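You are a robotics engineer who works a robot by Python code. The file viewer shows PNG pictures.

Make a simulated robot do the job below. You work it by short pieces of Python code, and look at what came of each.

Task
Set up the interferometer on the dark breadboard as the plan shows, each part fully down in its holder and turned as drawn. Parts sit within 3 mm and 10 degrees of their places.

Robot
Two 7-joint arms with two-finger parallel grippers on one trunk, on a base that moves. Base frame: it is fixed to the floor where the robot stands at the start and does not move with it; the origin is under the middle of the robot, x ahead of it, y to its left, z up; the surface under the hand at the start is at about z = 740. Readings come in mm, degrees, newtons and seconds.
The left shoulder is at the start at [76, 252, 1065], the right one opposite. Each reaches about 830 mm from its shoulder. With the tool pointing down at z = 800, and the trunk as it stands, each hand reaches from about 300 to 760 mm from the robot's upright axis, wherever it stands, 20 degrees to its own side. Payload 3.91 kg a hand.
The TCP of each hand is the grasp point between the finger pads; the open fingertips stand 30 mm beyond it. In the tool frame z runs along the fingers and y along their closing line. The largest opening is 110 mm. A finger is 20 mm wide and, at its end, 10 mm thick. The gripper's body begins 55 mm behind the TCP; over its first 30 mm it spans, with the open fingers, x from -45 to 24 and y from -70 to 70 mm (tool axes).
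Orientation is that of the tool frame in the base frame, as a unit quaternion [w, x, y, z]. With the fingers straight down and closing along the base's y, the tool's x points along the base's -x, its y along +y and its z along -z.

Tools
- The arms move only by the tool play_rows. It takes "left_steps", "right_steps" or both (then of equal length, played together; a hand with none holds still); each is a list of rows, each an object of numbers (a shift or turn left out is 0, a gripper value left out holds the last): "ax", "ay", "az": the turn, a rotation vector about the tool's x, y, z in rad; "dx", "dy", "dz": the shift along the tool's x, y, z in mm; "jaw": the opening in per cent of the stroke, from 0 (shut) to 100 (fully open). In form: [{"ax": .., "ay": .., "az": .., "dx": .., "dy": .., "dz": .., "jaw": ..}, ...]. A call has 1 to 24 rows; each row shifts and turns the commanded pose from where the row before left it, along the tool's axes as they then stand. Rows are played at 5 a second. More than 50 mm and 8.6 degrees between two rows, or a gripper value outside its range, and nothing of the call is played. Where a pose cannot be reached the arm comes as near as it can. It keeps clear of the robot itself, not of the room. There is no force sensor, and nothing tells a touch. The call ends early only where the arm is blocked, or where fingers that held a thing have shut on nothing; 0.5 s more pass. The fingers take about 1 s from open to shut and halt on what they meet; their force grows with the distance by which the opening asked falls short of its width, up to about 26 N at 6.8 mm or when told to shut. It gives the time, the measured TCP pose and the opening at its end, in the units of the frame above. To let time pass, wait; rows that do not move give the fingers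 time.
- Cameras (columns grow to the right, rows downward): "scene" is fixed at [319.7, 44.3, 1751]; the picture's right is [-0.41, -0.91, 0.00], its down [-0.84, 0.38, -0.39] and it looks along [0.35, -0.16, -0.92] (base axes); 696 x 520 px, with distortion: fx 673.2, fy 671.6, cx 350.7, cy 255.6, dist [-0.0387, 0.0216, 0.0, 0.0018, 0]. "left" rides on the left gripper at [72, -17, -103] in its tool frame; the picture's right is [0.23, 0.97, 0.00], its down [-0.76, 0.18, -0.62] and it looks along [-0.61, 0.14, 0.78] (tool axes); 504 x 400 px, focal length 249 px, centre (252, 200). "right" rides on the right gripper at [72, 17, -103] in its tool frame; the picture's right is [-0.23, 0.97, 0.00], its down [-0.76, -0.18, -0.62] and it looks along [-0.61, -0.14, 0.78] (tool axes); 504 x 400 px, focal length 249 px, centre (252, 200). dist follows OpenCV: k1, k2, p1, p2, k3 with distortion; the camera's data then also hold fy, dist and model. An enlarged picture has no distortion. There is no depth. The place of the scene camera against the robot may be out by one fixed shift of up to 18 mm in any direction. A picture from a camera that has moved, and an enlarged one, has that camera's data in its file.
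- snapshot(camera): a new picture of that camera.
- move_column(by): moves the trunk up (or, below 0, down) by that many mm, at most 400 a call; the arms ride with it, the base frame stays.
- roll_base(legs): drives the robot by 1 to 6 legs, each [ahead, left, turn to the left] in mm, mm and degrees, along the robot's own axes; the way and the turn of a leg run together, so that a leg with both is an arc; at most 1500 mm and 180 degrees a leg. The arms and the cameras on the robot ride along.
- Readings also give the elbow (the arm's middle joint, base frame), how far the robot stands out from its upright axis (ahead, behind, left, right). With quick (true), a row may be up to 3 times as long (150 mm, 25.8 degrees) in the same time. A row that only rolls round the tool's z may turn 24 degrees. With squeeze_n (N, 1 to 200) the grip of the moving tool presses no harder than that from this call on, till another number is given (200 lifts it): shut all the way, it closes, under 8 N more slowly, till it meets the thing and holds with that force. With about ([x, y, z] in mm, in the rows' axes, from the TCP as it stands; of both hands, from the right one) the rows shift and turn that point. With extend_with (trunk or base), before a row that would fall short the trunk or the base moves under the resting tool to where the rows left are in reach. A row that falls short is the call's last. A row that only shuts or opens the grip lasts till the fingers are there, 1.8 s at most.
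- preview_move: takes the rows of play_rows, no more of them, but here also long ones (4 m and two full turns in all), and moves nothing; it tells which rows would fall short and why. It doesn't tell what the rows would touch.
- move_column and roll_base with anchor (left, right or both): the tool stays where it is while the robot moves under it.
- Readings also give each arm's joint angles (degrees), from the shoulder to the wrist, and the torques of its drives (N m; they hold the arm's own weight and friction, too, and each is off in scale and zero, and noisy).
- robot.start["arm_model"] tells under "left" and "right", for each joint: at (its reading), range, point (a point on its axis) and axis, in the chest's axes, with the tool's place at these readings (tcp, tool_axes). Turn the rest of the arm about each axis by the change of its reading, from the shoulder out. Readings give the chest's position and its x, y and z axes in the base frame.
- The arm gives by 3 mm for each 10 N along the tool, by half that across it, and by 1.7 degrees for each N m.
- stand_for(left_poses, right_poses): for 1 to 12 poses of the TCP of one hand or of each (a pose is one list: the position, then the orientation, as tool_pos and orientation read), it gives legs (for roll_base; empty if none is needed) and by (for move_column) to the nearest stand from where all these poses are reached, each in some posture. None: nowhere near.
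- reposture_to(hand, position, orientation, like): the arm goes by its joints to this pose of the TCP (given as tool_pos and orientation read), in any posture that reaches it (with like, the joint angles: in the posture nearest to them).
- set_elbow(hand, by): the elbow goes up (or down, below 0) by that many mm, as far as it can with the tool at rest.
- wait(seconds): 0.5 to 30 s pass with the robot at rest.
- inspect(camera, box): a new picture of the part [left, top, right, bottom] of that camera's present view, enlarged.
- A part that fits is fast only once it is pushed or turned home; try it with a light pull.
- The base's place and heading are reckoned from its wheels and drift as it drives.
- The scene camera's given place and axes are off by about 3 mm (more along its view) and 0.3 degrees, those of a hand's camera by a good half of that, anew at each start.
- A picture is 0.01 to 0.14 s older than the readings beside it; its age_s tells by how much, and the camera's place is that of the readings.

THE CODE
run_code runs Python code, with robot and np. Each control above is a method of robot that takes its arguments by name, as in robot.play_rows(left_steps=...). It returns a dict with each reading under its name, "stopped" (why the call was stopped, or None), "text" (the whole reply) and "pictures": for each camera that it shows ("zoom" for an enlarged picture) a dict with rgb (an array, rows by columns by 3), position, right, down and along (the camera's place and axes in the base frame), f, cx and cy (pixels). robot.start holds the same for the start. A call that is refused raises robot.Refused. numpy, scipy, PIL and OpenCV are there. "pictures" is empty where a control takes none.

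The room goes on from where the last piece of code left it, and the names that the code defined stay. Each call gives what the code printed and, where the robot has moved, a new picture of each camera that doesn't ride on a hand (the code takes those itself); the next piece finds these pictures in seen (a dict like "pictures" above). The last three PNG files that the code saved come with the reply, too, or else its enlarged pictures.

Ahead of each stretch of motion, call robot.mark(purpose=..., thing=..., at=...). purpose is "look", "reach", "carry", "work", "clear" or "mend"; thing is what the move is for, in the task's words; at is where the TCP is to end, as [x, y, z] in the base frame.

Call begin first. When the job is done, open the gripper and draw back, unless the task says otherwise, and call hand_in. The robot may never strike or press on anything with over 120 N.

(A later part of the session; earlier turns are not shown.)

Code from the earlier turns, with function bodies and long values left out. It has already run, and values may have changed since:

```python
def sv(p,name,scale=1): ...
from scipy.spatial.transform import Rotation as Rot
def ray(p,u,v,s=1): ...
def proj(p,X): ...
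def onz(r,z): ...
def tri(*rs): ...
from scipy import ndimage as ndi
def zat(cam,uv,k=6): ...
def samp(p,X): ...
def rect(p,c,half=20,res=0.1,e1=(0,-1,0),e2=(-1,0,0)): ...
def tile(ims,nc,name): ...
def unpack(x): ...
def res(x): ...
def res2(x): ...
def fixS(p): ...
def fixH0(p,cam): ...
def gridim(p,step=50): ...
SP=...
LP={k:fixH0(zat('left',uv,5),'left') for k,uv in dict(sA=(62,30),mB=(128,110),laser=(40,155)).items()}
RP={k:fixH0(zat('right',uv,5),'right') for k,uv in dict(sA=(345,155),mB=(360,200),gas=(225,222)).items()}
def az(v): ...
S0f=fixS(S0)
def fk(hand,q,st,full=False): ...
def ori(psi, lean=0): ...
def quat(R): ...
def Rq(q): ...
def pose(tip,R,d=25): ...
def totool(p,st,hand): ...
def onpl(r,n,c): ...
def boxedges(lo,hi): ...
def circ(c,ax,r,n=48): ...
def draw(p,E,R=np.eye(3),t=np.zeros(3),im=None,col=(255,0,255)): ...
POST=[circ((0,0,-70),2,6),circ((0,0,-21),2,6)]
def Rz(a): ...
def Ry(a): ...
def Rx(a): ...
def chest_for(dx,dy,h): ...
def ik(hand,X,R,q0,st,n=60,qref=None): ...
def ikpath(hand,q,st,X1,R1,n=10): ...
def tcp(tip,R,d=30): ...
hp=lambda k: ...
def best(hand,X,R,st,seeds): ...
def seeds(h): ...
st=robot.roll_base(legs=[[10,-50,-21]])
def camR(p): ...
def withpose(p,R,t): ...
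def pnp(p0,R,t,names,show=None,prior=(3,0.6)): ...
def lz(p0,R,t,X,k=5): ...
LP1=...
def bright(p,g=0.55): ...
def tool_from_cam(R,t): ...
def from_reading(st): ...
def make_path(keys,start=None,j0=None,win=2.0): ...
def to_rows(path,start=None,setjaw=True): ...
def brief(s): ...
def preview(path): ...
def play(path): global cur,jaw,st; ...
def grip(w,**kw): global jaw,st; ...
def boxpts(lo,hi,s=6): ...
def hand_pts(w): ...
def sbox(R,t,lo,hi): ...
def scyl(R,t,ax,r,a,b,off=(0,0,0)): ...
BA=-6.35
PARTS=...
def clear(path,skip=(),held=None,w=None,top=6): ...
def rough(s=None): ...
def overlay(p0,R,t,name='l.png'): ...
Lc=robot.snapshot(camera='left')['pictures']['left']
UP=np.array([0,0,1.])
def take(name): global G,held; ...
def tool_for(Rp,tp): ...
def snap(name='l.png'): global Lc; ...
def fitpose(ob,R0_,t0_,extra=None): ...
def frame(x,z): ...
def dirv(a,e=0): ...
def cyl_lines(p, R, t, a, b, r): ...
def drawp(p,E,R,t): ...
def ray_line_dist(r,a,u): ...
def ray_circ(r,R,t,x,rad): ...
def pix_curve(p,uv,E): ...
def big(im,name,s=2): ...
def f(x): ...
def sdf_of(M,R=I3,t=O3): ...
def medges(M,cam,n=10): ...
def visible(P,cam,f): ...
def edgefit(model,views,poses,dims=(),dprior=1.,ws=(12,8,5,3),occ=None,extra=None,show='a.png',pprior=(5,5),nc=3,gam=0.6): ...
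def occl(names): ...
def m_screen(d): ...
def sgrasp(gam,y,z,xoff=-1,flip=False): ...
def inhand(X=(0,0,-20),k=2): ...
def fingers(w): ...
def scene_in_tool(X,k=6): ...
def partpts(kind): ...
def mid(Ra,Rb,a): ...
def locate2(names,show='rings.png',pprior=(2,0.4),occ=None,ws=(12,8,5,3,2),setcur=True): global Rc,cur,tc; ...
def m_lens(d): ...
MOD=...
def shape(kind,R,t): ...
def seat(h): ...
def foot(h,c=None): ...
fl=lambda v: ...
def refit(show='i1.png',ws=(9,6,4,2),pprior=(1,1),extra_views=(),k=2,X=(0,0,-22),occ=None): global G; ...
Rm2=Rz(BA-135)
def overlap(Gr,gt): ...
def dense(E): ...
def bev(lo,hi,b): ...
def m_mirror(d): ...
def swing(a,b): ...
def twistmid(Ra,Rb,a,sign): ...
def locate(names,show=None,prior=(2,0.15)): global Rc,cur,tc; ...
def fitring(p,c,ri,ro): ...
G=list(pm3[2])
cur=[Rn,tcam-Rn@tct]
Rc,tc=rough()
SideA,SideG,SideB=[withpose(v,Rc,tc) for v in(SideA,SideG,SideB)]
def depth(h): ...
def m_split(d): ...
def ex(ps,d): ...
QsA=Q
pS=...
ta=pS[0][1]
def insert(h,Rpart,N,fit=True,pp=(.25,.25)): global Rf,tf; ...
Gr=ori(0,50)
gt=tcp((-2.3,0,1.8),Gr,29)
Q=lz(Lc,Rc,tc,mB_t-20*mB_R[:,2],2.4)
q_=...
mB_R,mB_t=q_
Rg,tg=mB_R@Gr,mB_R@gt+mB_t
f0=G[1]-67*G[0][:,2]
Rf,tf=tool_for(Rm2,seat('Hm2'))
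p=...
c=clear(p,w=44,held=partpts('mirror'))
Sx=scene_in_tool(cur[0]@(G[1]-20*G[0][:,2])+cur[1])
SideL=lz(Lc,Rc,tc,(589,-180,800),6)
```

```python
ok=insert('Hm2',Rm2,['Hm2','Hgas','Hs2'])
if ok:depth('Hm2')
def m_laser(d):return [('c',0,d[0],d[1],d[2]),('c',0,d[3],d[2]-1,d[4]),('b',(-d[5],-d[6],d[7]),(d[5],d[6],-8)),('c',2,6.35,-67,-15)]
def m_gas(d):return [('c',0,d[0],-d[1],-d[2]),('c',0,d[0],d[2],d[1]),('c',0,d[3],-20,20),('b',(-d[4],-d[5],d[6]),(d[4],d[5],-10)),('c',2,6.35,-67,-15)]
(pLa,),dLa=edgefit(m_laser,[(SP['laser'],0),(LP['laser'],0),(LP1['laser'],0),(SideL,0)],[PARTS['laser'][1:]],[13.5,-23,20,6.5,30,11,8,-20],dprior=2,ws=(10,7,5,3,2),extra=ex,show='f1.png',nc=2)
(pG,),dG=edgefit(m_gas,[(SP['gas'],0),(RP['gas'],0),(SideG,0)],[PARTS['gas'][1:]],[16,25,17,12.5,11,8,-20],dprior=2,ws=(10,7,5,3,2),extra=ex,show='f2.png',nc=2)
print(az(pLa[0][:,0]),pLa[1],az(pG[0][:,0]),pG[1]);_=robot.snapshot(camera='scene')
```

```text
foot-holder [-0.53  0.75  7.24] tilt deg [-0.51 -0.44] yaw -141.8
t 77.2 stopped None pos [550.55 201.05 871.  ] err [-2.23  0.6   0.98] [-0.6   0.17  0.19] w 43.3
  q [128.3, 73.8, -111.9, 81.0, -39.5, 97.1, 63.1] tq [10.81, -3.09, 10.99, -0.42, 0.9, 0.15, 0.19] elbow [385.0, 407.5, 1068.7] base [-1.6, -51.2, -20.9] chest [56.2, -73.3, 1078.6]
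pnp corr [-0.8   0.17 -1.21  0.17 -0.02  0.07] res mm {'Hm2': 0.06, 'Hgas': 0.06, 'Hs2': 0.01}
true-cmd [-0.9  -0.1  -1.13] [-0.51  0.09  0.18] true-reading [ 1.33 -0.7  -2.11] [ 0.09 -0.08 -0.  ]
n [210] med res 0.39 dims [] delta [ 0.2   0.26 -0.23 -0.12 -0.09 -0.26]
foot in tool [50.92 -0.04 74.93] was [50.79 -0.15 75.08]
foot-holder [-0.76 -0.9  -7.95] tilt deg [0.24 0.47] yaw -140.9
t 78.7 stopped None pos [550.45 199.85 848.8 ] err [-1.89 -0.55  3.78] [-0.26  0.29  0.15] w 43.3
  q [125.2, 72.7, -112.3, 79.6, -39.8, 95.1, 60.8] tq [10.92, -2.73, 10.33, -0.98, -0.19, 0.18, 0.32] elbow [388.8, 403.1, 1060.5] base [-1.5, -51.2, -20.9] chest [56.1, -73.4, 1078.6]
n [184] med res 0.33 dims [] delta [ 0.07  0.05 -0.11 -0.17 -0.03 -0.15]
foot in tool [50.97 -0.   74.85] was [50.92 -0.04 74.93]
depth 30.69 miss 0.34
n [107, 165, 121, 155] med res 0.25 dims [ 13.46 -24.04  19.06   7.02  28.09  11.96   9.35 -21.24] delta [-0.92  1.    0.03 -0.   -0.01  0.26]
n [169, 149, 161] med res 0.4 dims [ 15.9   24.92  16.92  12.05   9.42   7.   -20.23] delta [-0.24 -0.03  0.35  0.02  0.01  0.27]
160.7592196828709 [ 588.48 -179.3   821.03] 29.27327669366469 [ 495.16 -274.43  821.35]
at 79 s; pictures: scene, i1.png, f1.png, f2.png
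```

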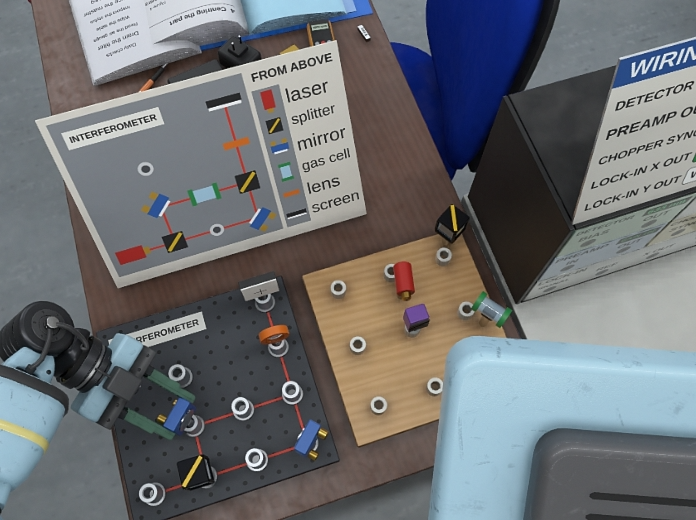

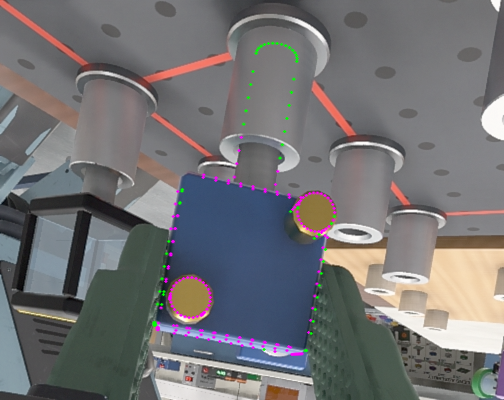

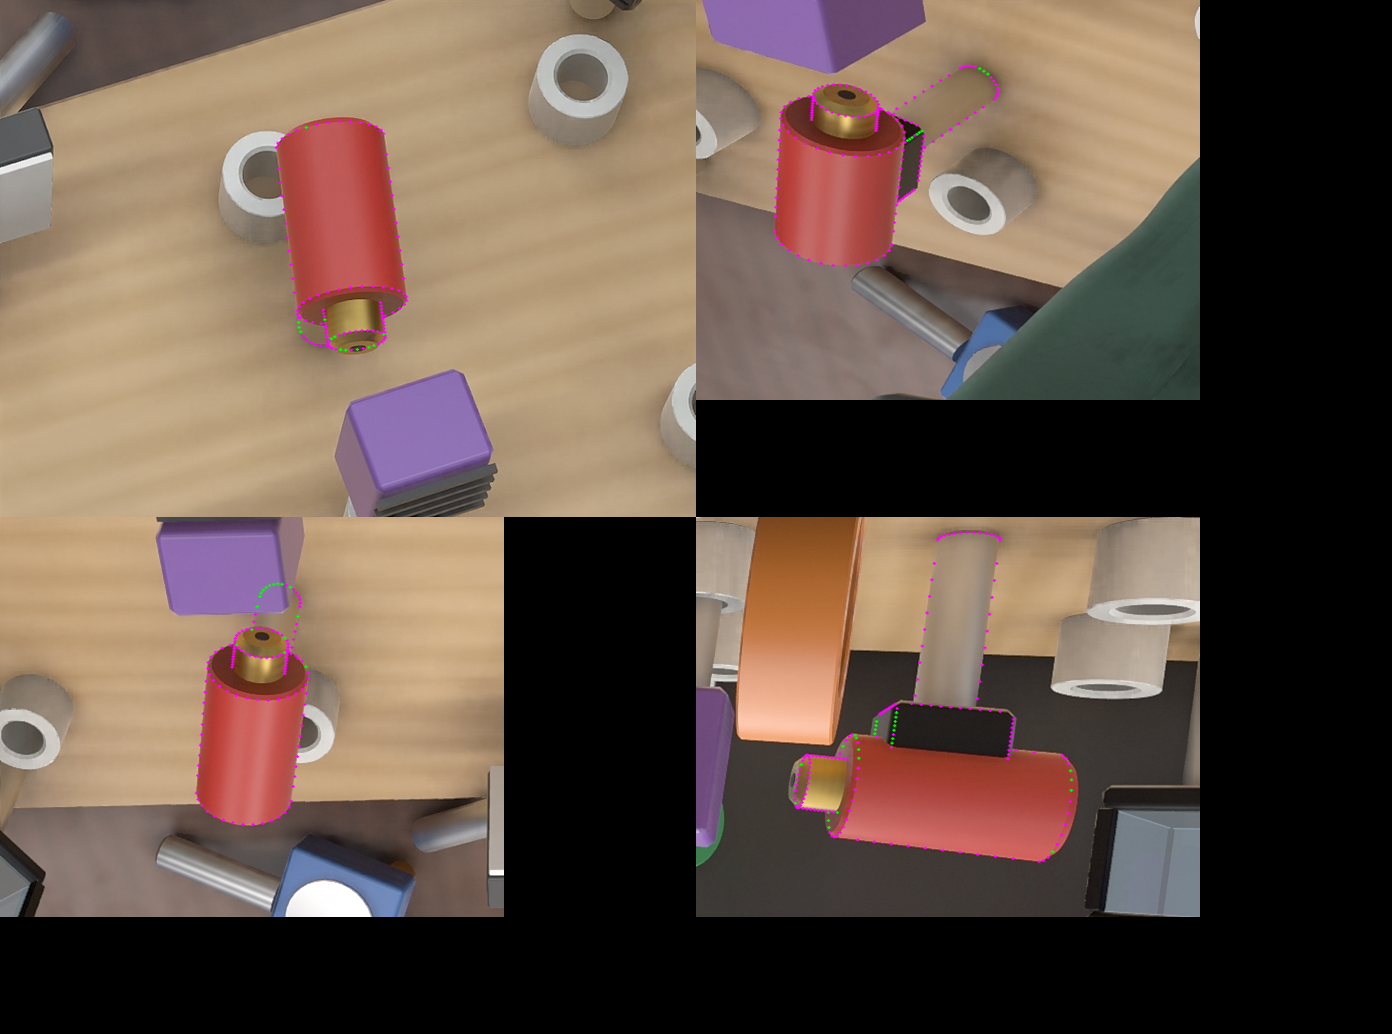

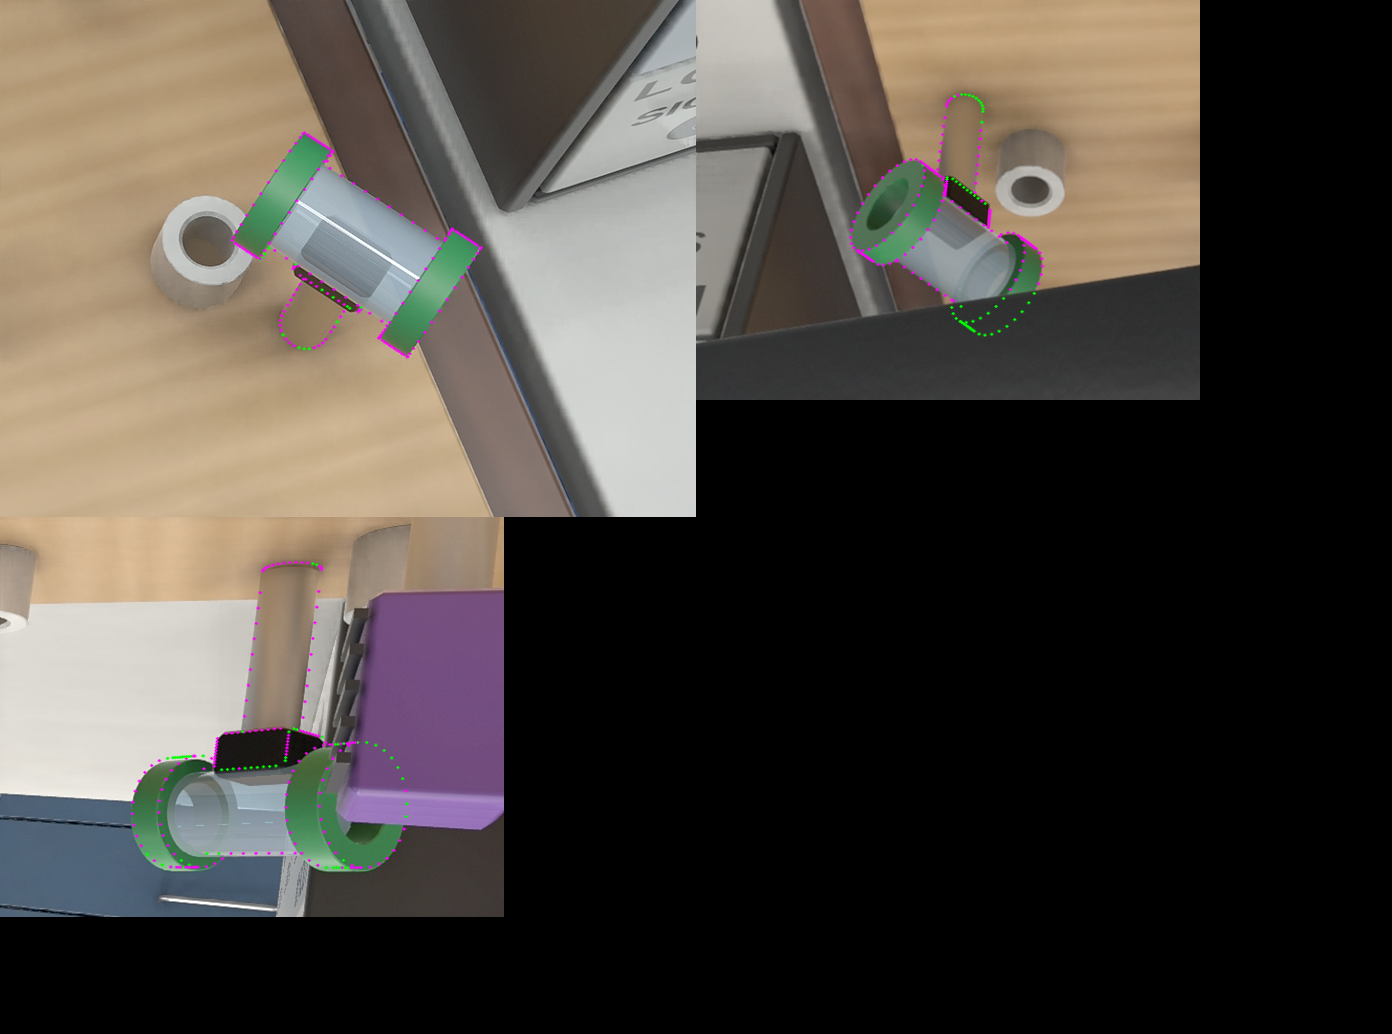

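```python
PARTS['mB']=('mirror',Rm2,seat('Hm2'));MOD['laser']=m_laser(dLa);MOD['gas']=m_gas(dG)
PARTS['laser']=('laser',Rz(az(pLa[0][:,0])),pLa[1]);PARTS['gas']=('gas',Rz(az(pG[0][:,0])),pG[1]);PARTS['sB']=('split',Rz(az(pS[1][0][:,0])),pS[1][1])
for name,psi,leans,zt_,Rpart,h,w in(('sB',90,(-20,-25,-30),-18,Rz(BA),'Hs2',50),('gas',90,(-15,-20,-25),-14,Rz(BA+90),'Hgas',62),('laser',0,(8,15),-12,Rz(BA-90),'Hlaser',42)):
    _,R_,t_=PARTS[name]
    for lean in leans:
        Gr=ori(psi,lean);gt=tcp(Gr[:,2]*-zt_,Gr,29);Rg,tg=R_@Gr,R_@gt+t_;Rf,tf=Rpart@Gr,Rpart@gt+seat(h)
        print(name,lean,clear([(Rg,tg,w),(Rg,tg+UP*40,w)],skip=[name],top=3),'\n    ',clear([(Rf,tf,w)],top=3))
        for R,t in((Rg,tg),(Rf,tf)):
            m,q,el,wr=best('left',t,R,st,seeds('left'));print('       ',round(m),q.round(),wr.round())
```

```text
sB -20 [(('cam', 'box'), (22.9, 1)), (('f+', 's22'), (29.6, 0)), (('f+', 'box'), (38.7, 0))] 
     [(('f+', 'mA'), (17.8, 0)), (('f+', 'Hs2'), (20.2, 0)), (('f-', 'Hs2'), (20.2, 0))]
        30 [ 110.    7.  -77.   56. -107.   73.    3.] [ 612. -224. 1010.]
        23 [ 98.  68. -71. 121. -91.  73. -26.] [ 524.  104. 1016.]
sB -25 [(('f+', 's22'), (30.3, 0)), (('cam', 'box'), (34.8, 0)), (('f+', 'box'), (37.7, 1))] 
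     [(('f+', 'mA'), (18.1, 0)), (('f+', 'Hs2'), (20.0, 0)), (('f-', 'Hs2'), (20.0, 0))]
        34 [ 108.   11.  -77.   62. -109.   68.    5.] [ 606. -209. 1003.]
        24 [ 88.  70. -62. 120. -89.  70. -30.] [ 526.  120. 1009.]
sB -30 [(('f+', 's22'), (31.3, 0)), (('body', 'laser'), (34.4, 0)), (('f+', 'box'), (36.8, 1))] 
     [(('f+', 'mA'), (18.6, 0)), (('f+', 'Hs2'), (20.0, 0)), (('f-', 'Hs2'), (20.0, 0))]
        37 [ 107.   14.  -76.   67. -111.   63.    7.] [ 599. -195.  995.]
        24 [ 85.  72. -60. 120. -86.  65. -34.] [ 527.  135. 1001.]
gas -15 [(('cam', 'box'), (12.3, 1)), (('f-', 's12'), (30.3, 0)), (('body', 'dump'), (36.3, 0))] 
     [(('f-', 'mB'), (12.0, 0)), (('f+', 'Hgas'), (27.6, 0)), (('f-', 'Hgas'), (27.6, 0))]
        32 [ 109.   12.  -82.   90. -111.   83.   37.] [ 469. -228. 1019.]
        12 [  97.   74.  -72.  132. -113.   85.   72.] [ 472.  116. 1025.]
gas -20 [(('cam', 'box'), (23.4, 0)), (('f-', 's12'), (29.8, 0)), (('body', 'dump'), (30.1, 0))] 
     [(('f-', 'mB'), (12.7, 0)), (('f+', 'Hgas'), (27.1, 0)), (('f-', 'Hgas'), (27.1, 0))]
        35 [ 108.   15.  -82.   95. -116.   80.   39.] [ 461. -213. 1014.]
        9 [  99.   76.  -75.  135. -119.   83.   75.] [ 455.  118. 1020.]
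gas -25 [(('body', 'dump'), (23.8, 0)), (('f-', 's12'), (29.5, 0)), (('f-', 'dump'), (34.2, 0))] 
     [(('f-', 'mB'), (13.5, 0)), (('body', 'sA'), (23.3, 0)), (('body', 'mA'), (26.4, 0))]
        39 [ 107.   17.  -82.   99. -120.   76.   41.] [ 453. -199. 1007.]
        6 [  96.   77.  -75.  138. -125.   82.   78.] [ 439.  119. 1013.]
laser 8 [(('f+', 'dump'), (26.0, 0)), (('f-', 'dump'), (35.2, 0)), (('f-', 's21'), (36.8, 0))] 
     [(('f+', 'Hlaser'), (24.8, 0)), (('f-', 'Hlaser'), (24.8, 0)), (('f+', 'sA'), (45.7, 0))]
        19 [114.  15. -83.  65. -93.  96.  52.] [ 616. -189. 1026.]
        17 [ 96. 105. -76. 127. -85.  73. 126.] [ 470.  296. 1032.]
laser 15 [(('f+', 'dump'), (24.6, 0)), (('f-', 'dump'), (34.0, 0)), (('f-', 's21'), (36.8, 0))] 
     [(('f+', 'Hlaser'), (23.8, 0)), (('f-', 'Hlaser'), (23.8, 0)), (('f+', 'sA'), (44.4, 0))]
        15 [115.  11. -84.  55. -88. 100.  46.] [ 639. -197. 1021.]
        20 [ 94. 107. -76. 124. -77.  67. 118.] [ 473.  320. 1027.]
at 79 s; pictures: none, as the robot has not moved
```

```python
_,R_,t_=PARTS['sB'];Gr=ori(90,-23);gt=tcp(Gr[:,2]*19,Gr,29);Rg,tg=R_@Gr,R_@gt+t_;pre=tg-Rg[:,2]*60
back=cur[1]+UP*34-cur[0][:,2]*20
p=make_path([(cur[0],back,60,20),(mid(cur[0],Rg,.25),back+[10,-80,45],60,42),(Rg,pre-Rg[:,2]*40,60,42),(Rg,pre,60,22)],j0=60,win=1.6)
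c=clear(p);print(len(p),preview(p+[(Rg,tg,0)]),c);assert c[0][1][0]>5
robot.mark(purpose='clear',thing='mirror',at=fl(back));grip(60)
snap();refit(pprior=(.7,.5),ws=(6,4,2),show=None);depth('Hm2')
robot.mark(purpose='reach',thing='splitter',at=fl(tg));play(p);snap()
```

```text
21 every row is in reach [(('f+', 'mB'), (7.7, 0)), (('f-', 'mB'), (8.2, 0)), (('f+', 'sB'), (18.4, 20)), (('f-', 'sB'), (18.4, 20)), (('f-', 'sA'), (28.2, 0)), (('f+', 'Hm2'), (39.1, 0))]
t 79.3 stopped None pos [551.46 201.24 846.7 ] err [-0.88  0.85  1.68] [ 0.19  0.13 -0.17] w 59.5
  q [125.3, 72.7, -112.3, 79.7, -40.2, 95.1, 61.0] tq [11.62, -2.64, 9.81, 0.39, 0.82, 0.08, 0.29] elbow [388.3, 402.8, 1063.1] base [-1.5, -51.1, -20.9] chest [56.2, -73.2, 1078.6]
n [206] med res 0.36 dims [] delta [-0.3   0.62  0.5  -0.62 -0.6  -0.16]
foot in tool [50.22  0.94 75.89] was [50.97 -0.   74.85]
depth 31.18 miss 0.21
t 84.0 stopped None pos [ 627.84 -261.92  884.1 ] err [-1.45 -0.3  -1.32] [ 0.05  0.32 -0.13] w 59.5
  q [127.4, 14.7, -101.3, 69.0, -85.1, 60.3, 9.8] tq [19.59, -1.82, 10.47, -0.41, -0.16, -0.45, 0.3] elbow [488.4, 94.6, 1093.8] base [-1.5, -51.2, -20.9] chest [56.1, -73.1, 1079.6]
at 84 s; pictures: scene, l.png
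```

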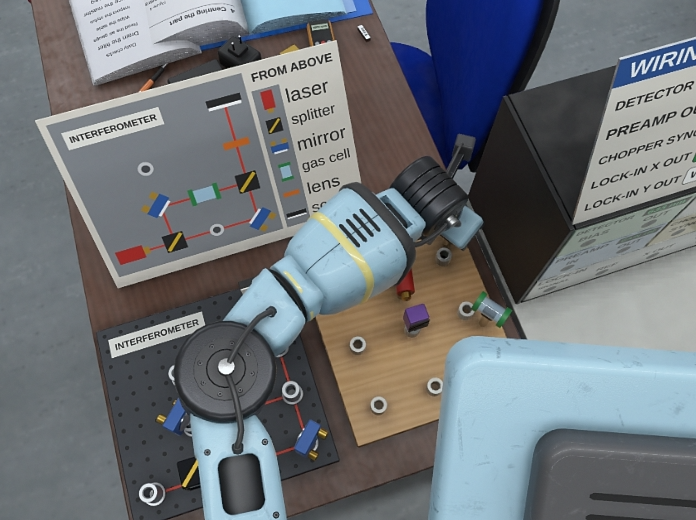

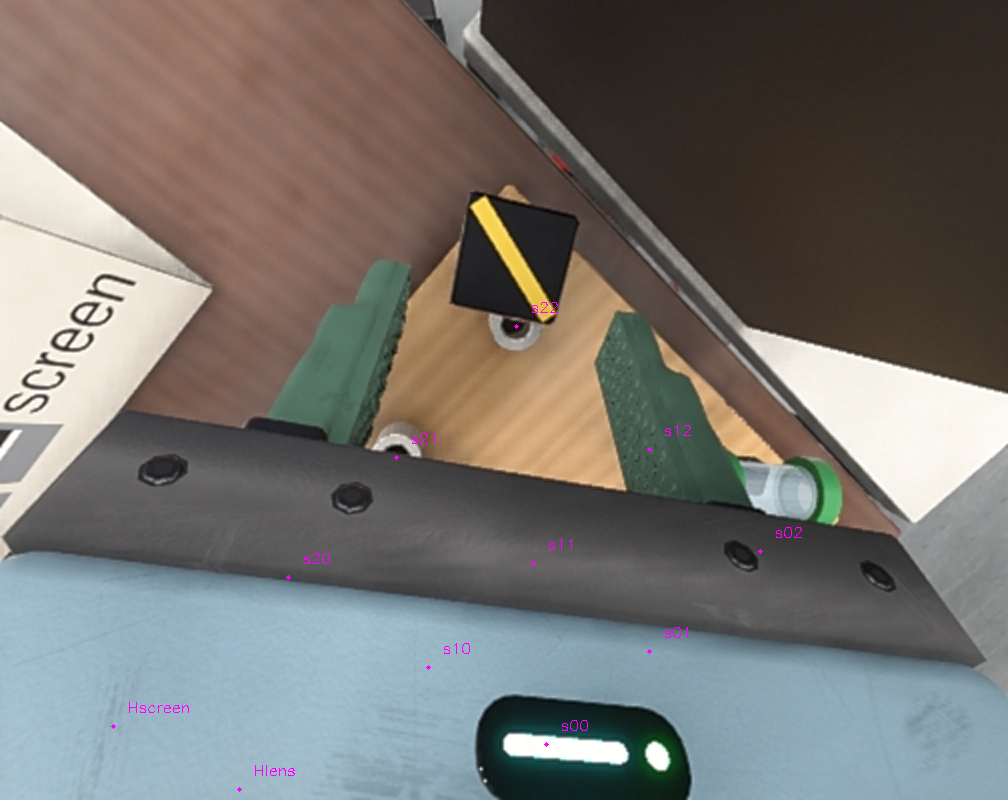

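```python
locate(['s22'],'r0.png')
def upright_fit(name,k=3,show='f1.png',ws=(8,5,3,2),X=(0,0,10)):
    kind,R_,t_=PARTS[name];Q=lz(Lc,Rc,tc,t_+X,k);Rt_,tt_=cur;fo=fingers(st['left_gripper_width'])
    (q,),_=edgefit(lambda d:MOD[kind],[(Q,0)],[(R_,t_)],ws=ws,extra=ex,show=show,occ=lambda X:fo((X-tt_)@Rt_))
    PARTS[name]=(kind,Rz(az(q[0][:,0])),q[1]);return PARTS[name][1:]
R_,t_=upright_fit('sB');Rg,tg=R_@Gr,R_@gt+t_
p=make_path([(Rg,tg-Rg[:,2]*40,54,20),(Rg,tg,47,16)],win=1.2);c=clear(p);print(c);assert c[0][1][0]>4
play(p);snap();locate(['s22'],None);R_,t_=upright_fit('sB',2,'f2.png');tg=R_@gt+t_;print('off',Rg.T@(cur[1]-tg))
assert abs((Rg.T@(cur[1]-tg))[1])<1.8
grip(0);upright_fit('sB',2,'i0.png');take('sB');print(G)
```

```text
pnp corr [ 0.01  0.92  0.04  0.02  0.   -0.  ] res mm {'s22': 0.01}
true-cmd [ 0.18  0.32 -0.72] [-0.01  0.26 -0.21] true-reading [1.63 0.62 0.6 ] [-0.06 -0.06 -0.07]
n [64] med res 0.42 dims [] delta [-0.18  0.21 -0.02 -0.01  0.02 -0.38]
[(('f+', 'sB'), (5.8, 4)), (('f-', 'sB'), (5.8, 4)), (('f+', 's22'), (28.9, 4)), (('cam', 'box'), (29.6, 4)), (('body', 'sB'), (38.7, 4)), (('f+', 'box'), (38.8, 4))]
t 85.4 stopped None pos [ 637.79 -283.69  829.2 ] err [-0.95 -0.91 -0.97] [ 0.08 -0.1   0.23] w 47.5
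  q [121.4, 9.4, -102.1, 60.0, -86.9, 56.3, 6.4] tq [18.99, -1.69, 9.31, -0.12, -0.18, -0.44, 0.21] elbow [480.3, 63.0, 1058.8] base [-1.5, -51.2, -20.9] chest [56.1, -73.0, 1079.6]
pnp corr [10.44  3.61 -0.86  0.04 -0.07 -0.03] res mm {'s22': 0.03}
true-cmd [11.02  2.77 -1.47] [ 0.04 -0.23  0.13] true-reading [11.97  3.67 -0.5 ] [-0.04 -0.13 -0.1 ]
Traceback (most recent call last):
  File "code75", line 9, in <module>
    play(p);snap();locate(['s22'],None);R_,t_=upright_fit('sB',2,'f2.png');tg=R_@gt+t_;print('off',Rg.T@(cur[1]-tg))
                   ~~~~~~^^^^^^^^^^^^^^
  File "code58", line 8, in locate
    cur=c;Rc,tc=rough();raise RuntimeError('bad fix, discarded')
                        ^^^^^^^^^^^^^^^^^^^^^^^^^^^^^^^^^^^^^^^^
RuntimeError: bad fix, discarded
at 85 s; pictures: scene, r0.png, f1.png, l.png
```

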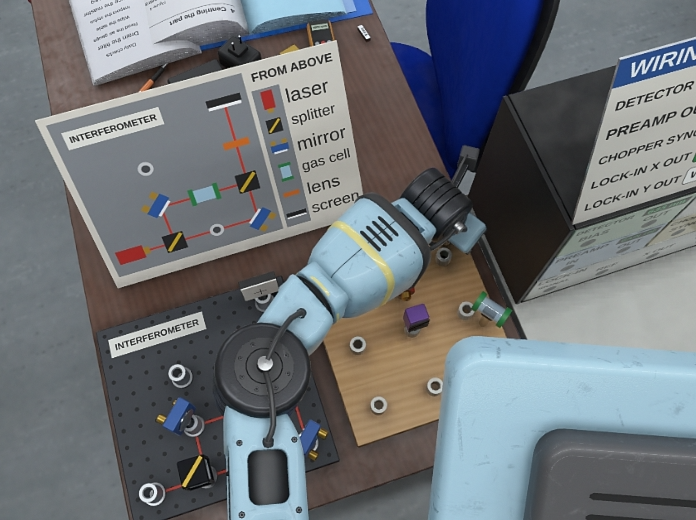

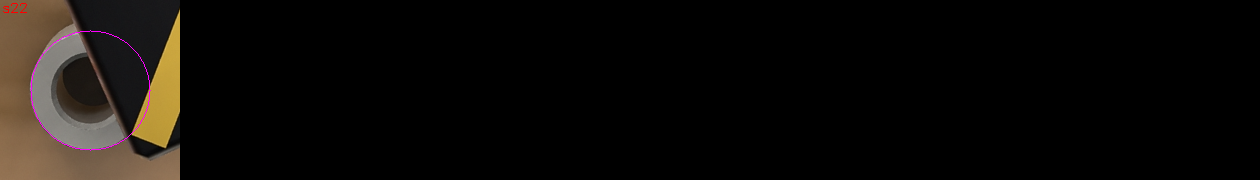

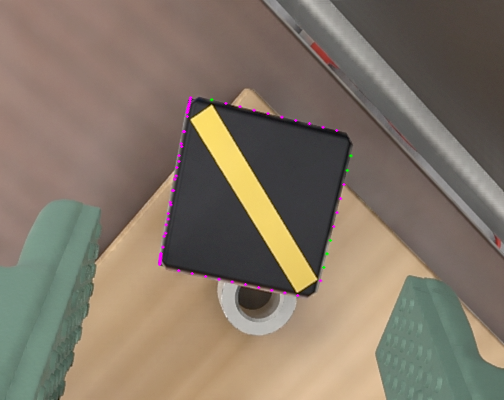

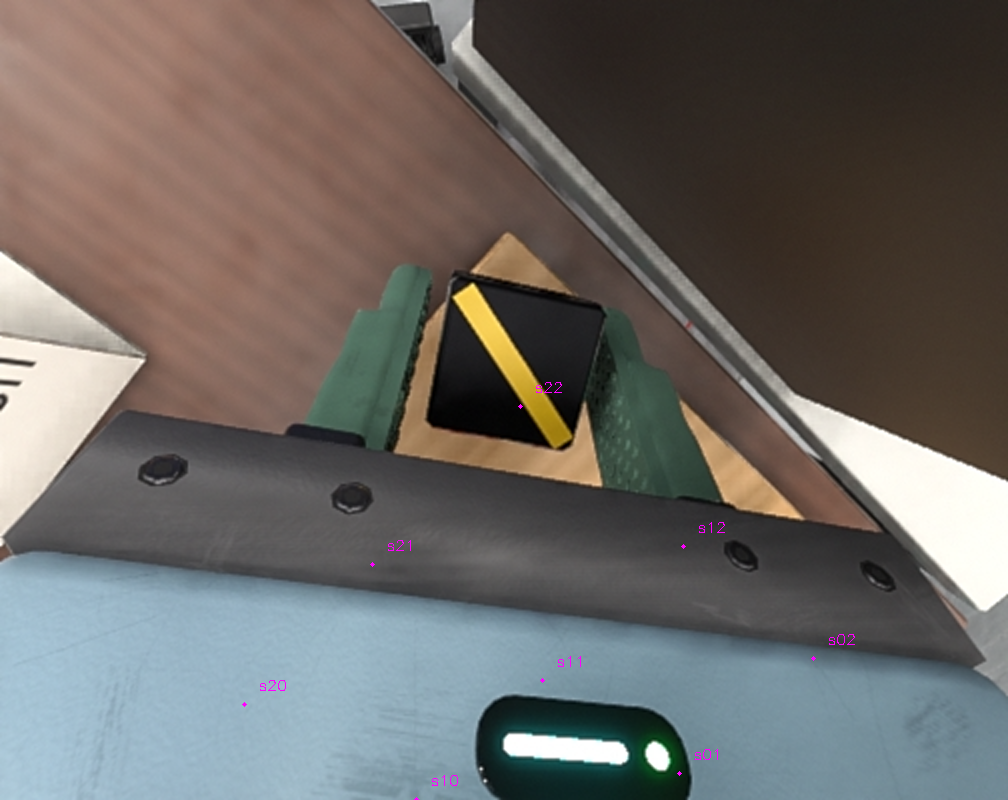

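```python
def stripe(p,c):
    c=np.array(c,float);im=rect(p,c,27,0.1).astype(float);y=(im[...,0]+im[...,1])/2-im[...,2];m=y>0.5*np.percentile(y,97)
    lab_,n=ndi.label(m);m=lab_==lab_[270,270] if lab_[270,270] else m
    I,J=np.nonzero(m);X=np.stack([-(I-269.5)*.1,-(J-269.5)*.1],1);w,v=np.linalg.eigh(np.cov(X.T))
    return c+np.r_[X.mean(0),0],(az(v[:,1])+90)%180-90,np.sqrt(12*w)
print('ref',stripe(SP['sB'],t_+UP*22),stripe(QsA,ta+UP*22),ta)
Rr,tr=from_reading(st);cur=[Rot.from_rotvec(np.radians([-0.05,-0.06,0])).as_matrix()@Rr,cur[1]];Rc,tc=rough()
s_=stripe(lz(Lc,Rc,tc,t_+UP*22,3),t_+UP*22);print(s_,cur[0].T@(s_[0]-UP*22-cur[1]))
assert abs((cur[0].T@(s_[0]-cur[1]))[1])<1.8
grip(0)
Rr2,tr=from_reading(st);cur=[Rot.from_rotvec(np.radians([-0.05,-0.06,0])).as_matrix()@Rr2,cur[1]];Rc,tc=rough()
Q=lz(Lc,Rc,tc,t_+UP*22,3);s2=stripe(Q,t_+UP*22);print(s2,cur[0].T@(s2[0]-UP*22-cur[1]));sv(bright(Q,.7),'i0.png')
print(np.degrees(cur[0][2,1]))
```

```text
ref (array([ 641.1 , -287.06,  842.97]), np.float64(-20.980219293018735), array([ 5.22, 42.36])) (array([403.38, -88.75, 843.02]), np.float64(63.63458241458153), array([ 5.51, 42.57])) [404.21 -88.3  821.02]
(array([ 640.7 , -285.69,  842.97]), np.float64(-21.064615607710124), array([ 5.29, 42.37])) [-0.42 -0.58  9.83]
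t 86.4 stopped None pos [ 637.59 -283.99  829.1 ] err [-1.15 -1.21 -1.07] [ 0.15 -0.03 -0.14] w 35.6
  q [121.4, 9.2, -102.1, 59.8, -86.9, 56.5, 6.1] tq [19.49, -2.19, 10.43, -0.16, -0.03, -0.33, 0.13] elbow [479.9, 61.4, 1057.8] base [-1.5, -51.2, -20.9] chest [56.1, -73.1, 1079.6]
(array([ 639.71, -286.01,  842.97]), np.float64(-21.29473796715419), array([ 5.3 , 42.37])) [-0.51  0.46  9.78]
-0.27966320526815835
at 86 s; pictures: scene, i0.png
```

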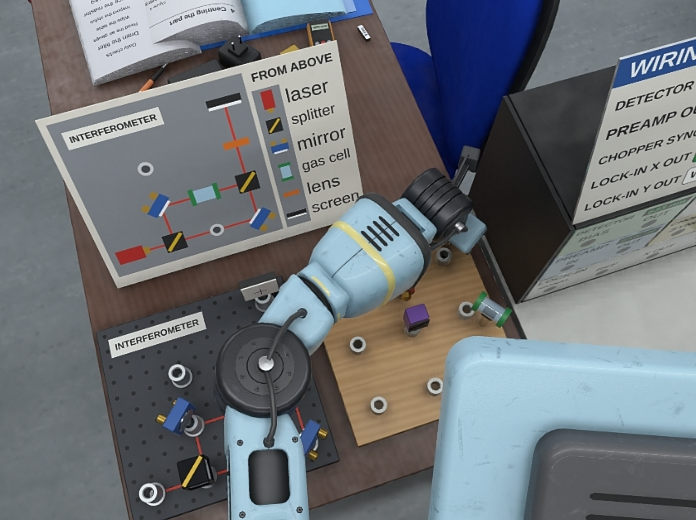

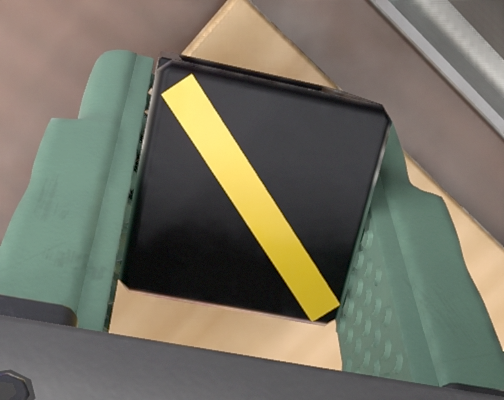

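```python
take('sB');u=cur[0].T@UP;u[1]=0;u/=np.linalg.norm(u)
top=cur[0].T@(s2[0]-cur[1]);top[1]=0.3;G=[frame(G[0][:,0].round(),u),top-22*u];print(G)
RsB=Rz(BA);Rf,tf=tool_for(RsB,seat('Hs2'));robot.mark(purpose='carry',thing='splitter',at=fl(tf))
p=make_path([(cur[0],cur[1]+UP*34,None,22),(mid(cur[0],Rf,.2),cur[1]+[-10,35,122],None,36),(Rf,tf+[3,-35,112],None,42),(Rf,tf+UP*70,None,30),(Rf,tf+UP*38,None,18)],win=1.8)
c=clear(p,w=36,held=partpts('split'));print(len(p),preview(p+[(Rf,tf,0)]),c)
assert c[0][1][0]>5
play(p);snap()
```

```text
[array([[-0.  , -0.92,  0.39],
       [-1.  ,  0.  ,  0.  ],
       [ 0.  , -0.39, -0.92]]), array([-0.51,  0.3 ,  9.78])]
17 every row is in reach [(('part', 'tray'), (6.7, 0)), (('part', 'Hs2'), (9.0, 16)), (('part', 's22'), (13.3, 0)), (('part', 'table'), (20.7, 0)), (('cam', 'box'), (29.3, 0)), (('f+', 'mA'), (29.6, 16))]
t 90.3 stopped None pos [513.99  38.51 874.4 ] err [-3.01 -0.1   0.16] [ 0.03 -0.1   0.17] w 35.6
  q [126.1, 71.2, -98.3, 121.9, -80.9, 64.9, -27.1] tq [10.72, -2.64, 11.26, 0.42, 0.32, -0.44, 0.18] elbow [396.2, 394.6, 1073.0] base [-1.5, -51.2, -20.9] chest [56.3, -73.2, 1078.8]
at 90 s; pictures: scene, l.png
```

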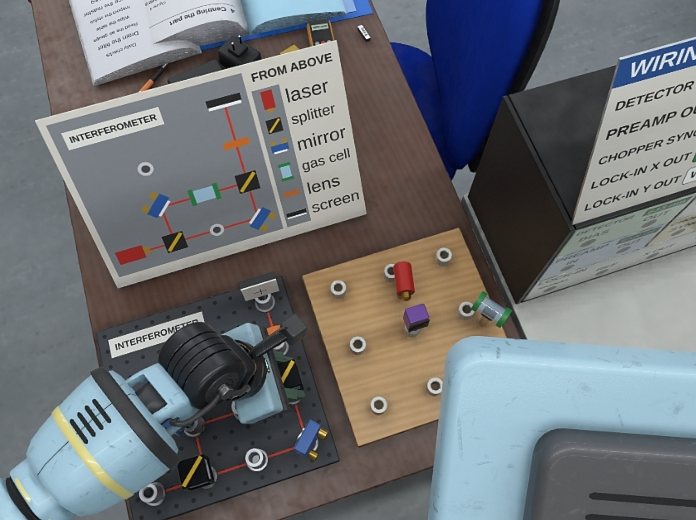

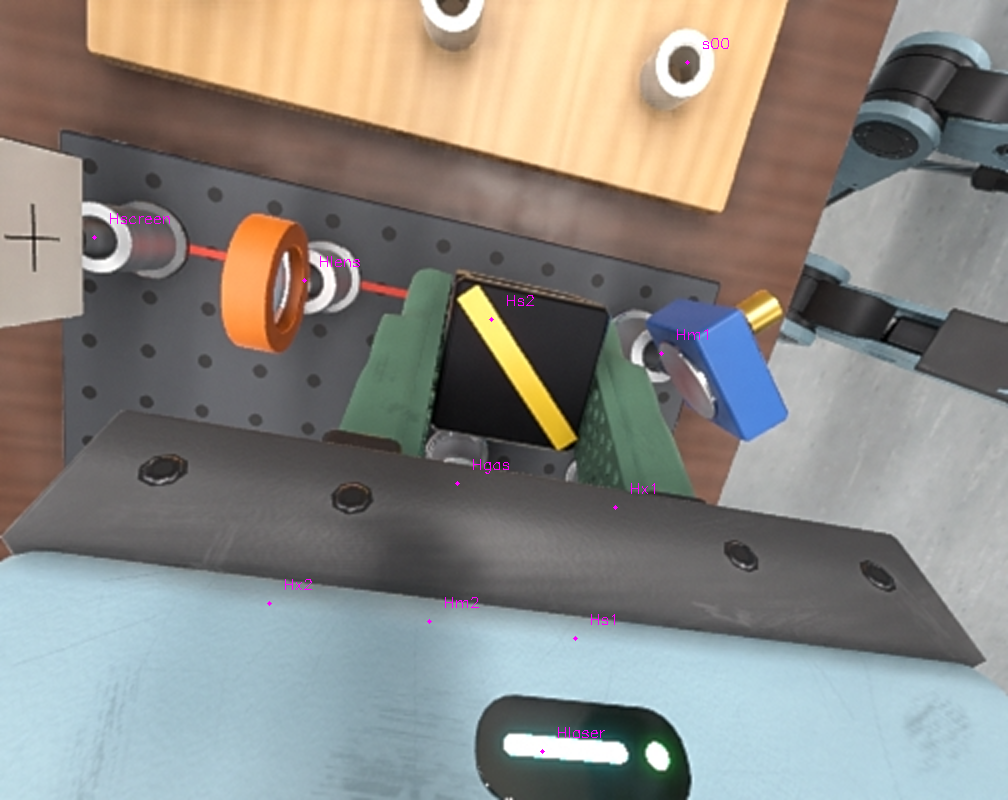

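```python
locate(['Hscreen','Hlens','Hm1','s00'],'r0.png');foot('Hs2')
def stripe_check():
    T=cur[0]@(G[1]+22*G[0][:,2])+cur[1];s_=stripe(lz(Lc,Rc,tc,T,3),T);print('stripe shift in hand',s_[0]-T,s_[1:]);return T
T=stripe_check()
Sw=fixS(zat('scene',proj(S0f,T)));SE=[np.array([[21.2,2.6,22],[21.2,-2.6,22],[-21.2,-2.6,22],[-21.2,2.6,22],[21.2,2.6,22]])@Rz(-45).T]
big(draw(bright(Sw,.7),SE+POST[:1],cur[0]@G[0],cur[0]@G[1]+cur[1])[90:480,180:540],'a.png',2)
```

```text
pnp corr [-0.46  0.9   0.51 -0.14 -0.03 -0.04] res mm {'Hscreen': 0.07, 'Hlens': 0.07, 'Hm1': 0.2, 's00': 0.18}
true-cmd [-0.98  0.05  0.41] [-0.2  -0.19  0.06] true-reading [2.03 0.15 0.25] [-0.22 -0.09 -0.11]
foot-holder [-0.72 -0.21  8.42] tilt deg [-0.19  0.2 ] yaw -6.3
stripe shift in hand [-0.17  0.18  0.  ] (np.float64(-51.45375768699199), array([ 5.29, 42.38]))
at 90 s; pictures: r0.png, a.png
```

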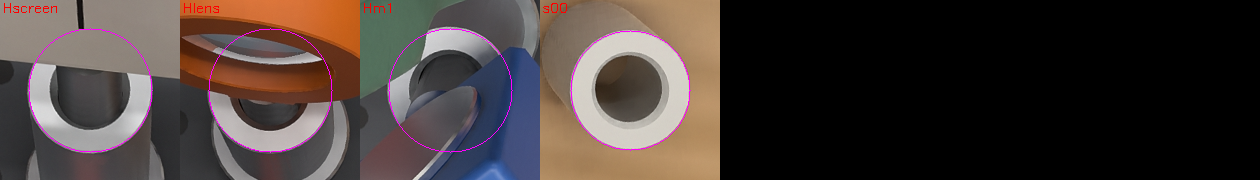

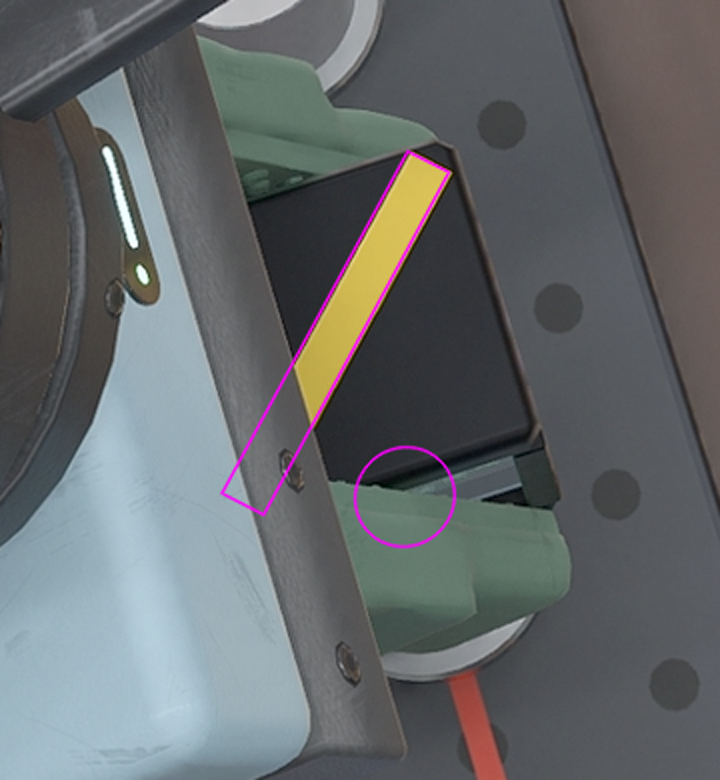

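```python
ok=insert('Hs2',RsB,['Hscreen','Hlens','s00'],fit=False)
locate(['Hscreen','Hlens','s00'],'r0.png');foot('Hs2');stripe_check()
```

```text
foot-holder [-0.72 -0.21  8.42] tilt deg [-0.19  0.2 ] yaw -6.3
t 91.6 stopped None pos [515.19  38.8  859.5 ] err [-1.81  0.19  0.26] [0.47 0.45 0.14] w 35.6
  q [126.1, 70.5, -101.1, 121.0, -81.6, 63.0, -27.7] tq [11.04, -3.06, 11.61, 1.06, 0.2, -0.49, 0.32] elbow [401.3, 394.7, 1071.6] base [-1.5, -51.2, -20.9] chest [56.2, -73.1, 1079.6]
pnp corr [ 0.09 -0.3   1.83 -0.01 -0.02  0.05] res mm {'Hscreen': 0.06, 'Hlens': 0.06, 's00': 0.01}
true-cmd [ 0.11 -0.73  1.85] [0.38 0.36 0.11] true-reading [ 1.92 -0.92  1.59] [-0.09 -0.08 -0.02]
foot-holder [-0.37 -0.22 -5.17] tilt deg [ 0.37 -0.38] yaw -6.2
t 93.0 stopped None pos [515.08  37.7  834.1 ] err [-1.97 -0.54 -0.14] [0.3  0.27 0.01] w 35.6
  q [122.9, 70.1, -102.2, 120.5, -84.6, 59.9, -28.1] tq [9.65, -2.3, 11.19, 0.48, -0.49, -0.82, 0.18] elbow [399.3, 390.1, 1066.1] base [-1.6, -51.2, -20.9] chest [55.8, -73.0, 1079.6]
pnp corr [ 0.02  0.87  1.59  0.02 -0.07  0.11] res mm {'Hscreen': 0.07, 'Hlens': 0.08, 's00': 0.01}
true-cmd [0.03 0.11 1.41] [0.24 0.13 0.05] true-reading [2.01 0.65 1.55] [-0.06 -0.13  0.04]
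foot-holder [ -0.09   0.07 -30.61] tilt deg [ 0.13 -0.24] yaw -6.3
stripe shift in hand [-0.21  0.23  0.  ] (np.float64(-51.47469464730142), array([ 5.28, 42.44]))
at 93 s; pictures: scene, l.png, r0.png
```

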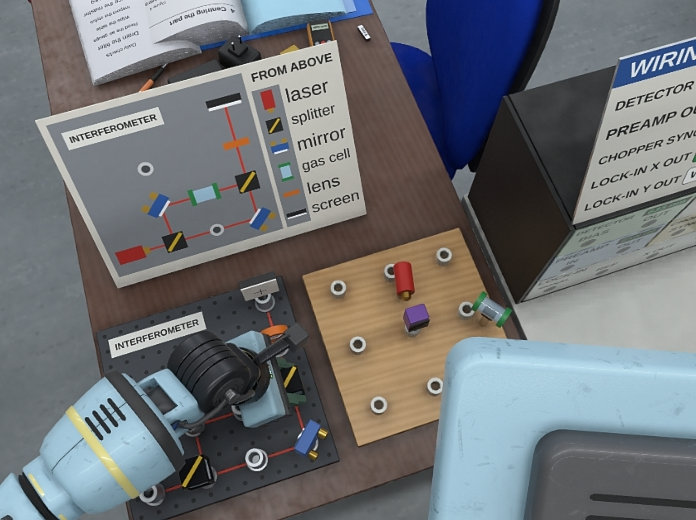

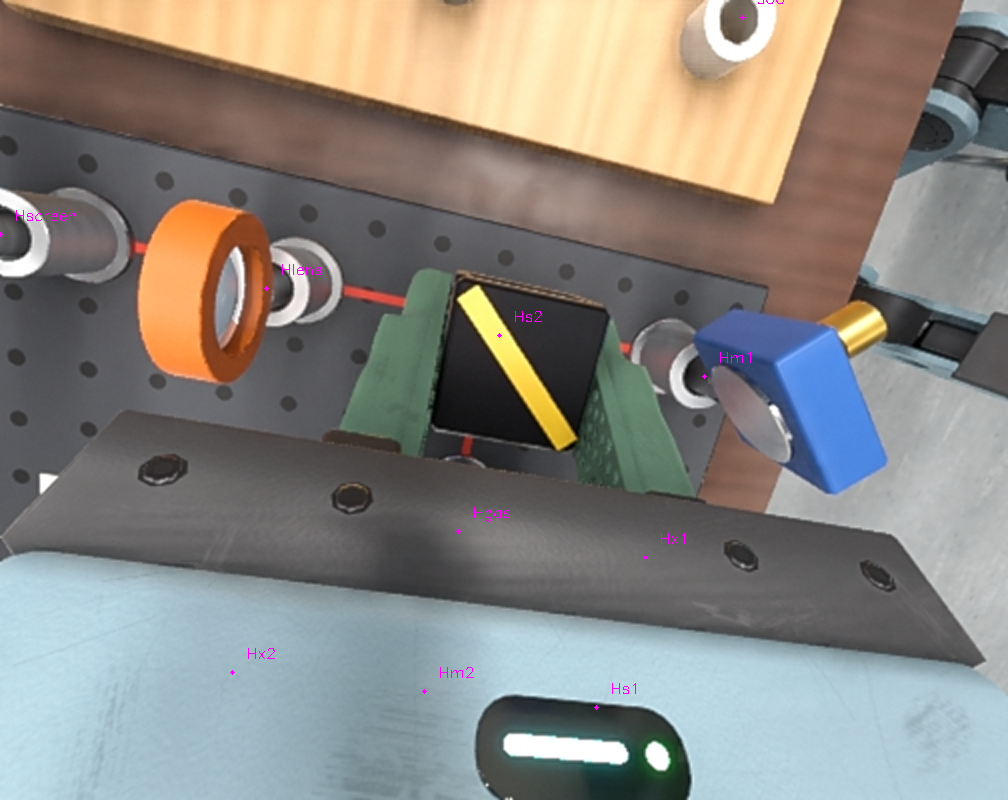

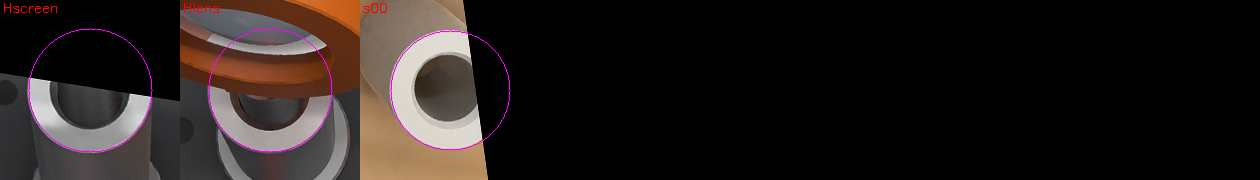

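```python
PARTS['sB']=('split',RsB,seat('Hs2'))
_,R_,t_=PARTS['gas'];Gr=ori(90,-18);gt=tcp(Gr[:,2]*15,Gr,29);Rg,tg=R_@Gr,R_@gt+t_;pre=tg-Rg[:,2]*48
back=cur[1]+UP*60
p=make_path([(cur[0],back,52,22),(mid(cur[0],Rg,.2),back+[-5,-50,30],56,42),(Rg,pre-Rg[:,2]*45,72,42),(Rg,pre,72,22)],j0=52,win=1.6)
c=clear(p);print(len(p),preview(p+[(Rg,tg,0)]),c);assert c[0][1][0]>5
robot.mark(purpose='clear',thing='splitter',at=fl(back));grip(52);stripe_check()
robot.mark(purpose='reach',thing='gas cell',at=fl(tg));play(p);snap()
```

```text
14 every row is in reach [(('f+', 'sB'), (7.9, 1)), (('f-', 'sB'), (8.6, 0)), (('f+', 'mA'), (17.1, 0)), (('f+', 'gas'), (19.6, 13)), (('f-', 'gas'), (19.6, 13)), (('f+', 'Hs2'), (24.5, 0))]
t 93.6 stopped None pos [516.19  37.99 832.3 ] err [-0.91 -0.36 -3.35] [-0.23 -0.43 -0.01] w 51.8
  q [122.8, 70.2, -102.2, 120.6, -85.1, 59.4, -28.0] tq [10.09, -1.95, 10.65, 1.19, 0.1, -0.39, 0.27] elbow [402.0, 388.3, 1063.1] base [-1.5, -51.2, -20.9] chest [56.1, -73.2, 1079.6]
stripe shift in hand [-1.25  1.16  0.  ] (np.float64(-51.56755053652208), array([ 5.32, 42.88]))
t 96.8 stopped None pos [ 482.47 -257.17  879.  ] err [-3.32  0.54 -1.31] [-0.34 -0.33 -0.28] w 71.8
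  q [130.5, 15.6, -101.7, 98.1, -96.3, 66.3, 45.3] tq [16.75, -1.49, 11.71, -0.12, -0.38, -0.27, 0.21] elbow [485.5, 98.6, 1110.1] base [-1.5, -51.2, -20.9] chest [56.2, -73.3, 1078.9]
at 97 s; pictures: scene, l.png
```

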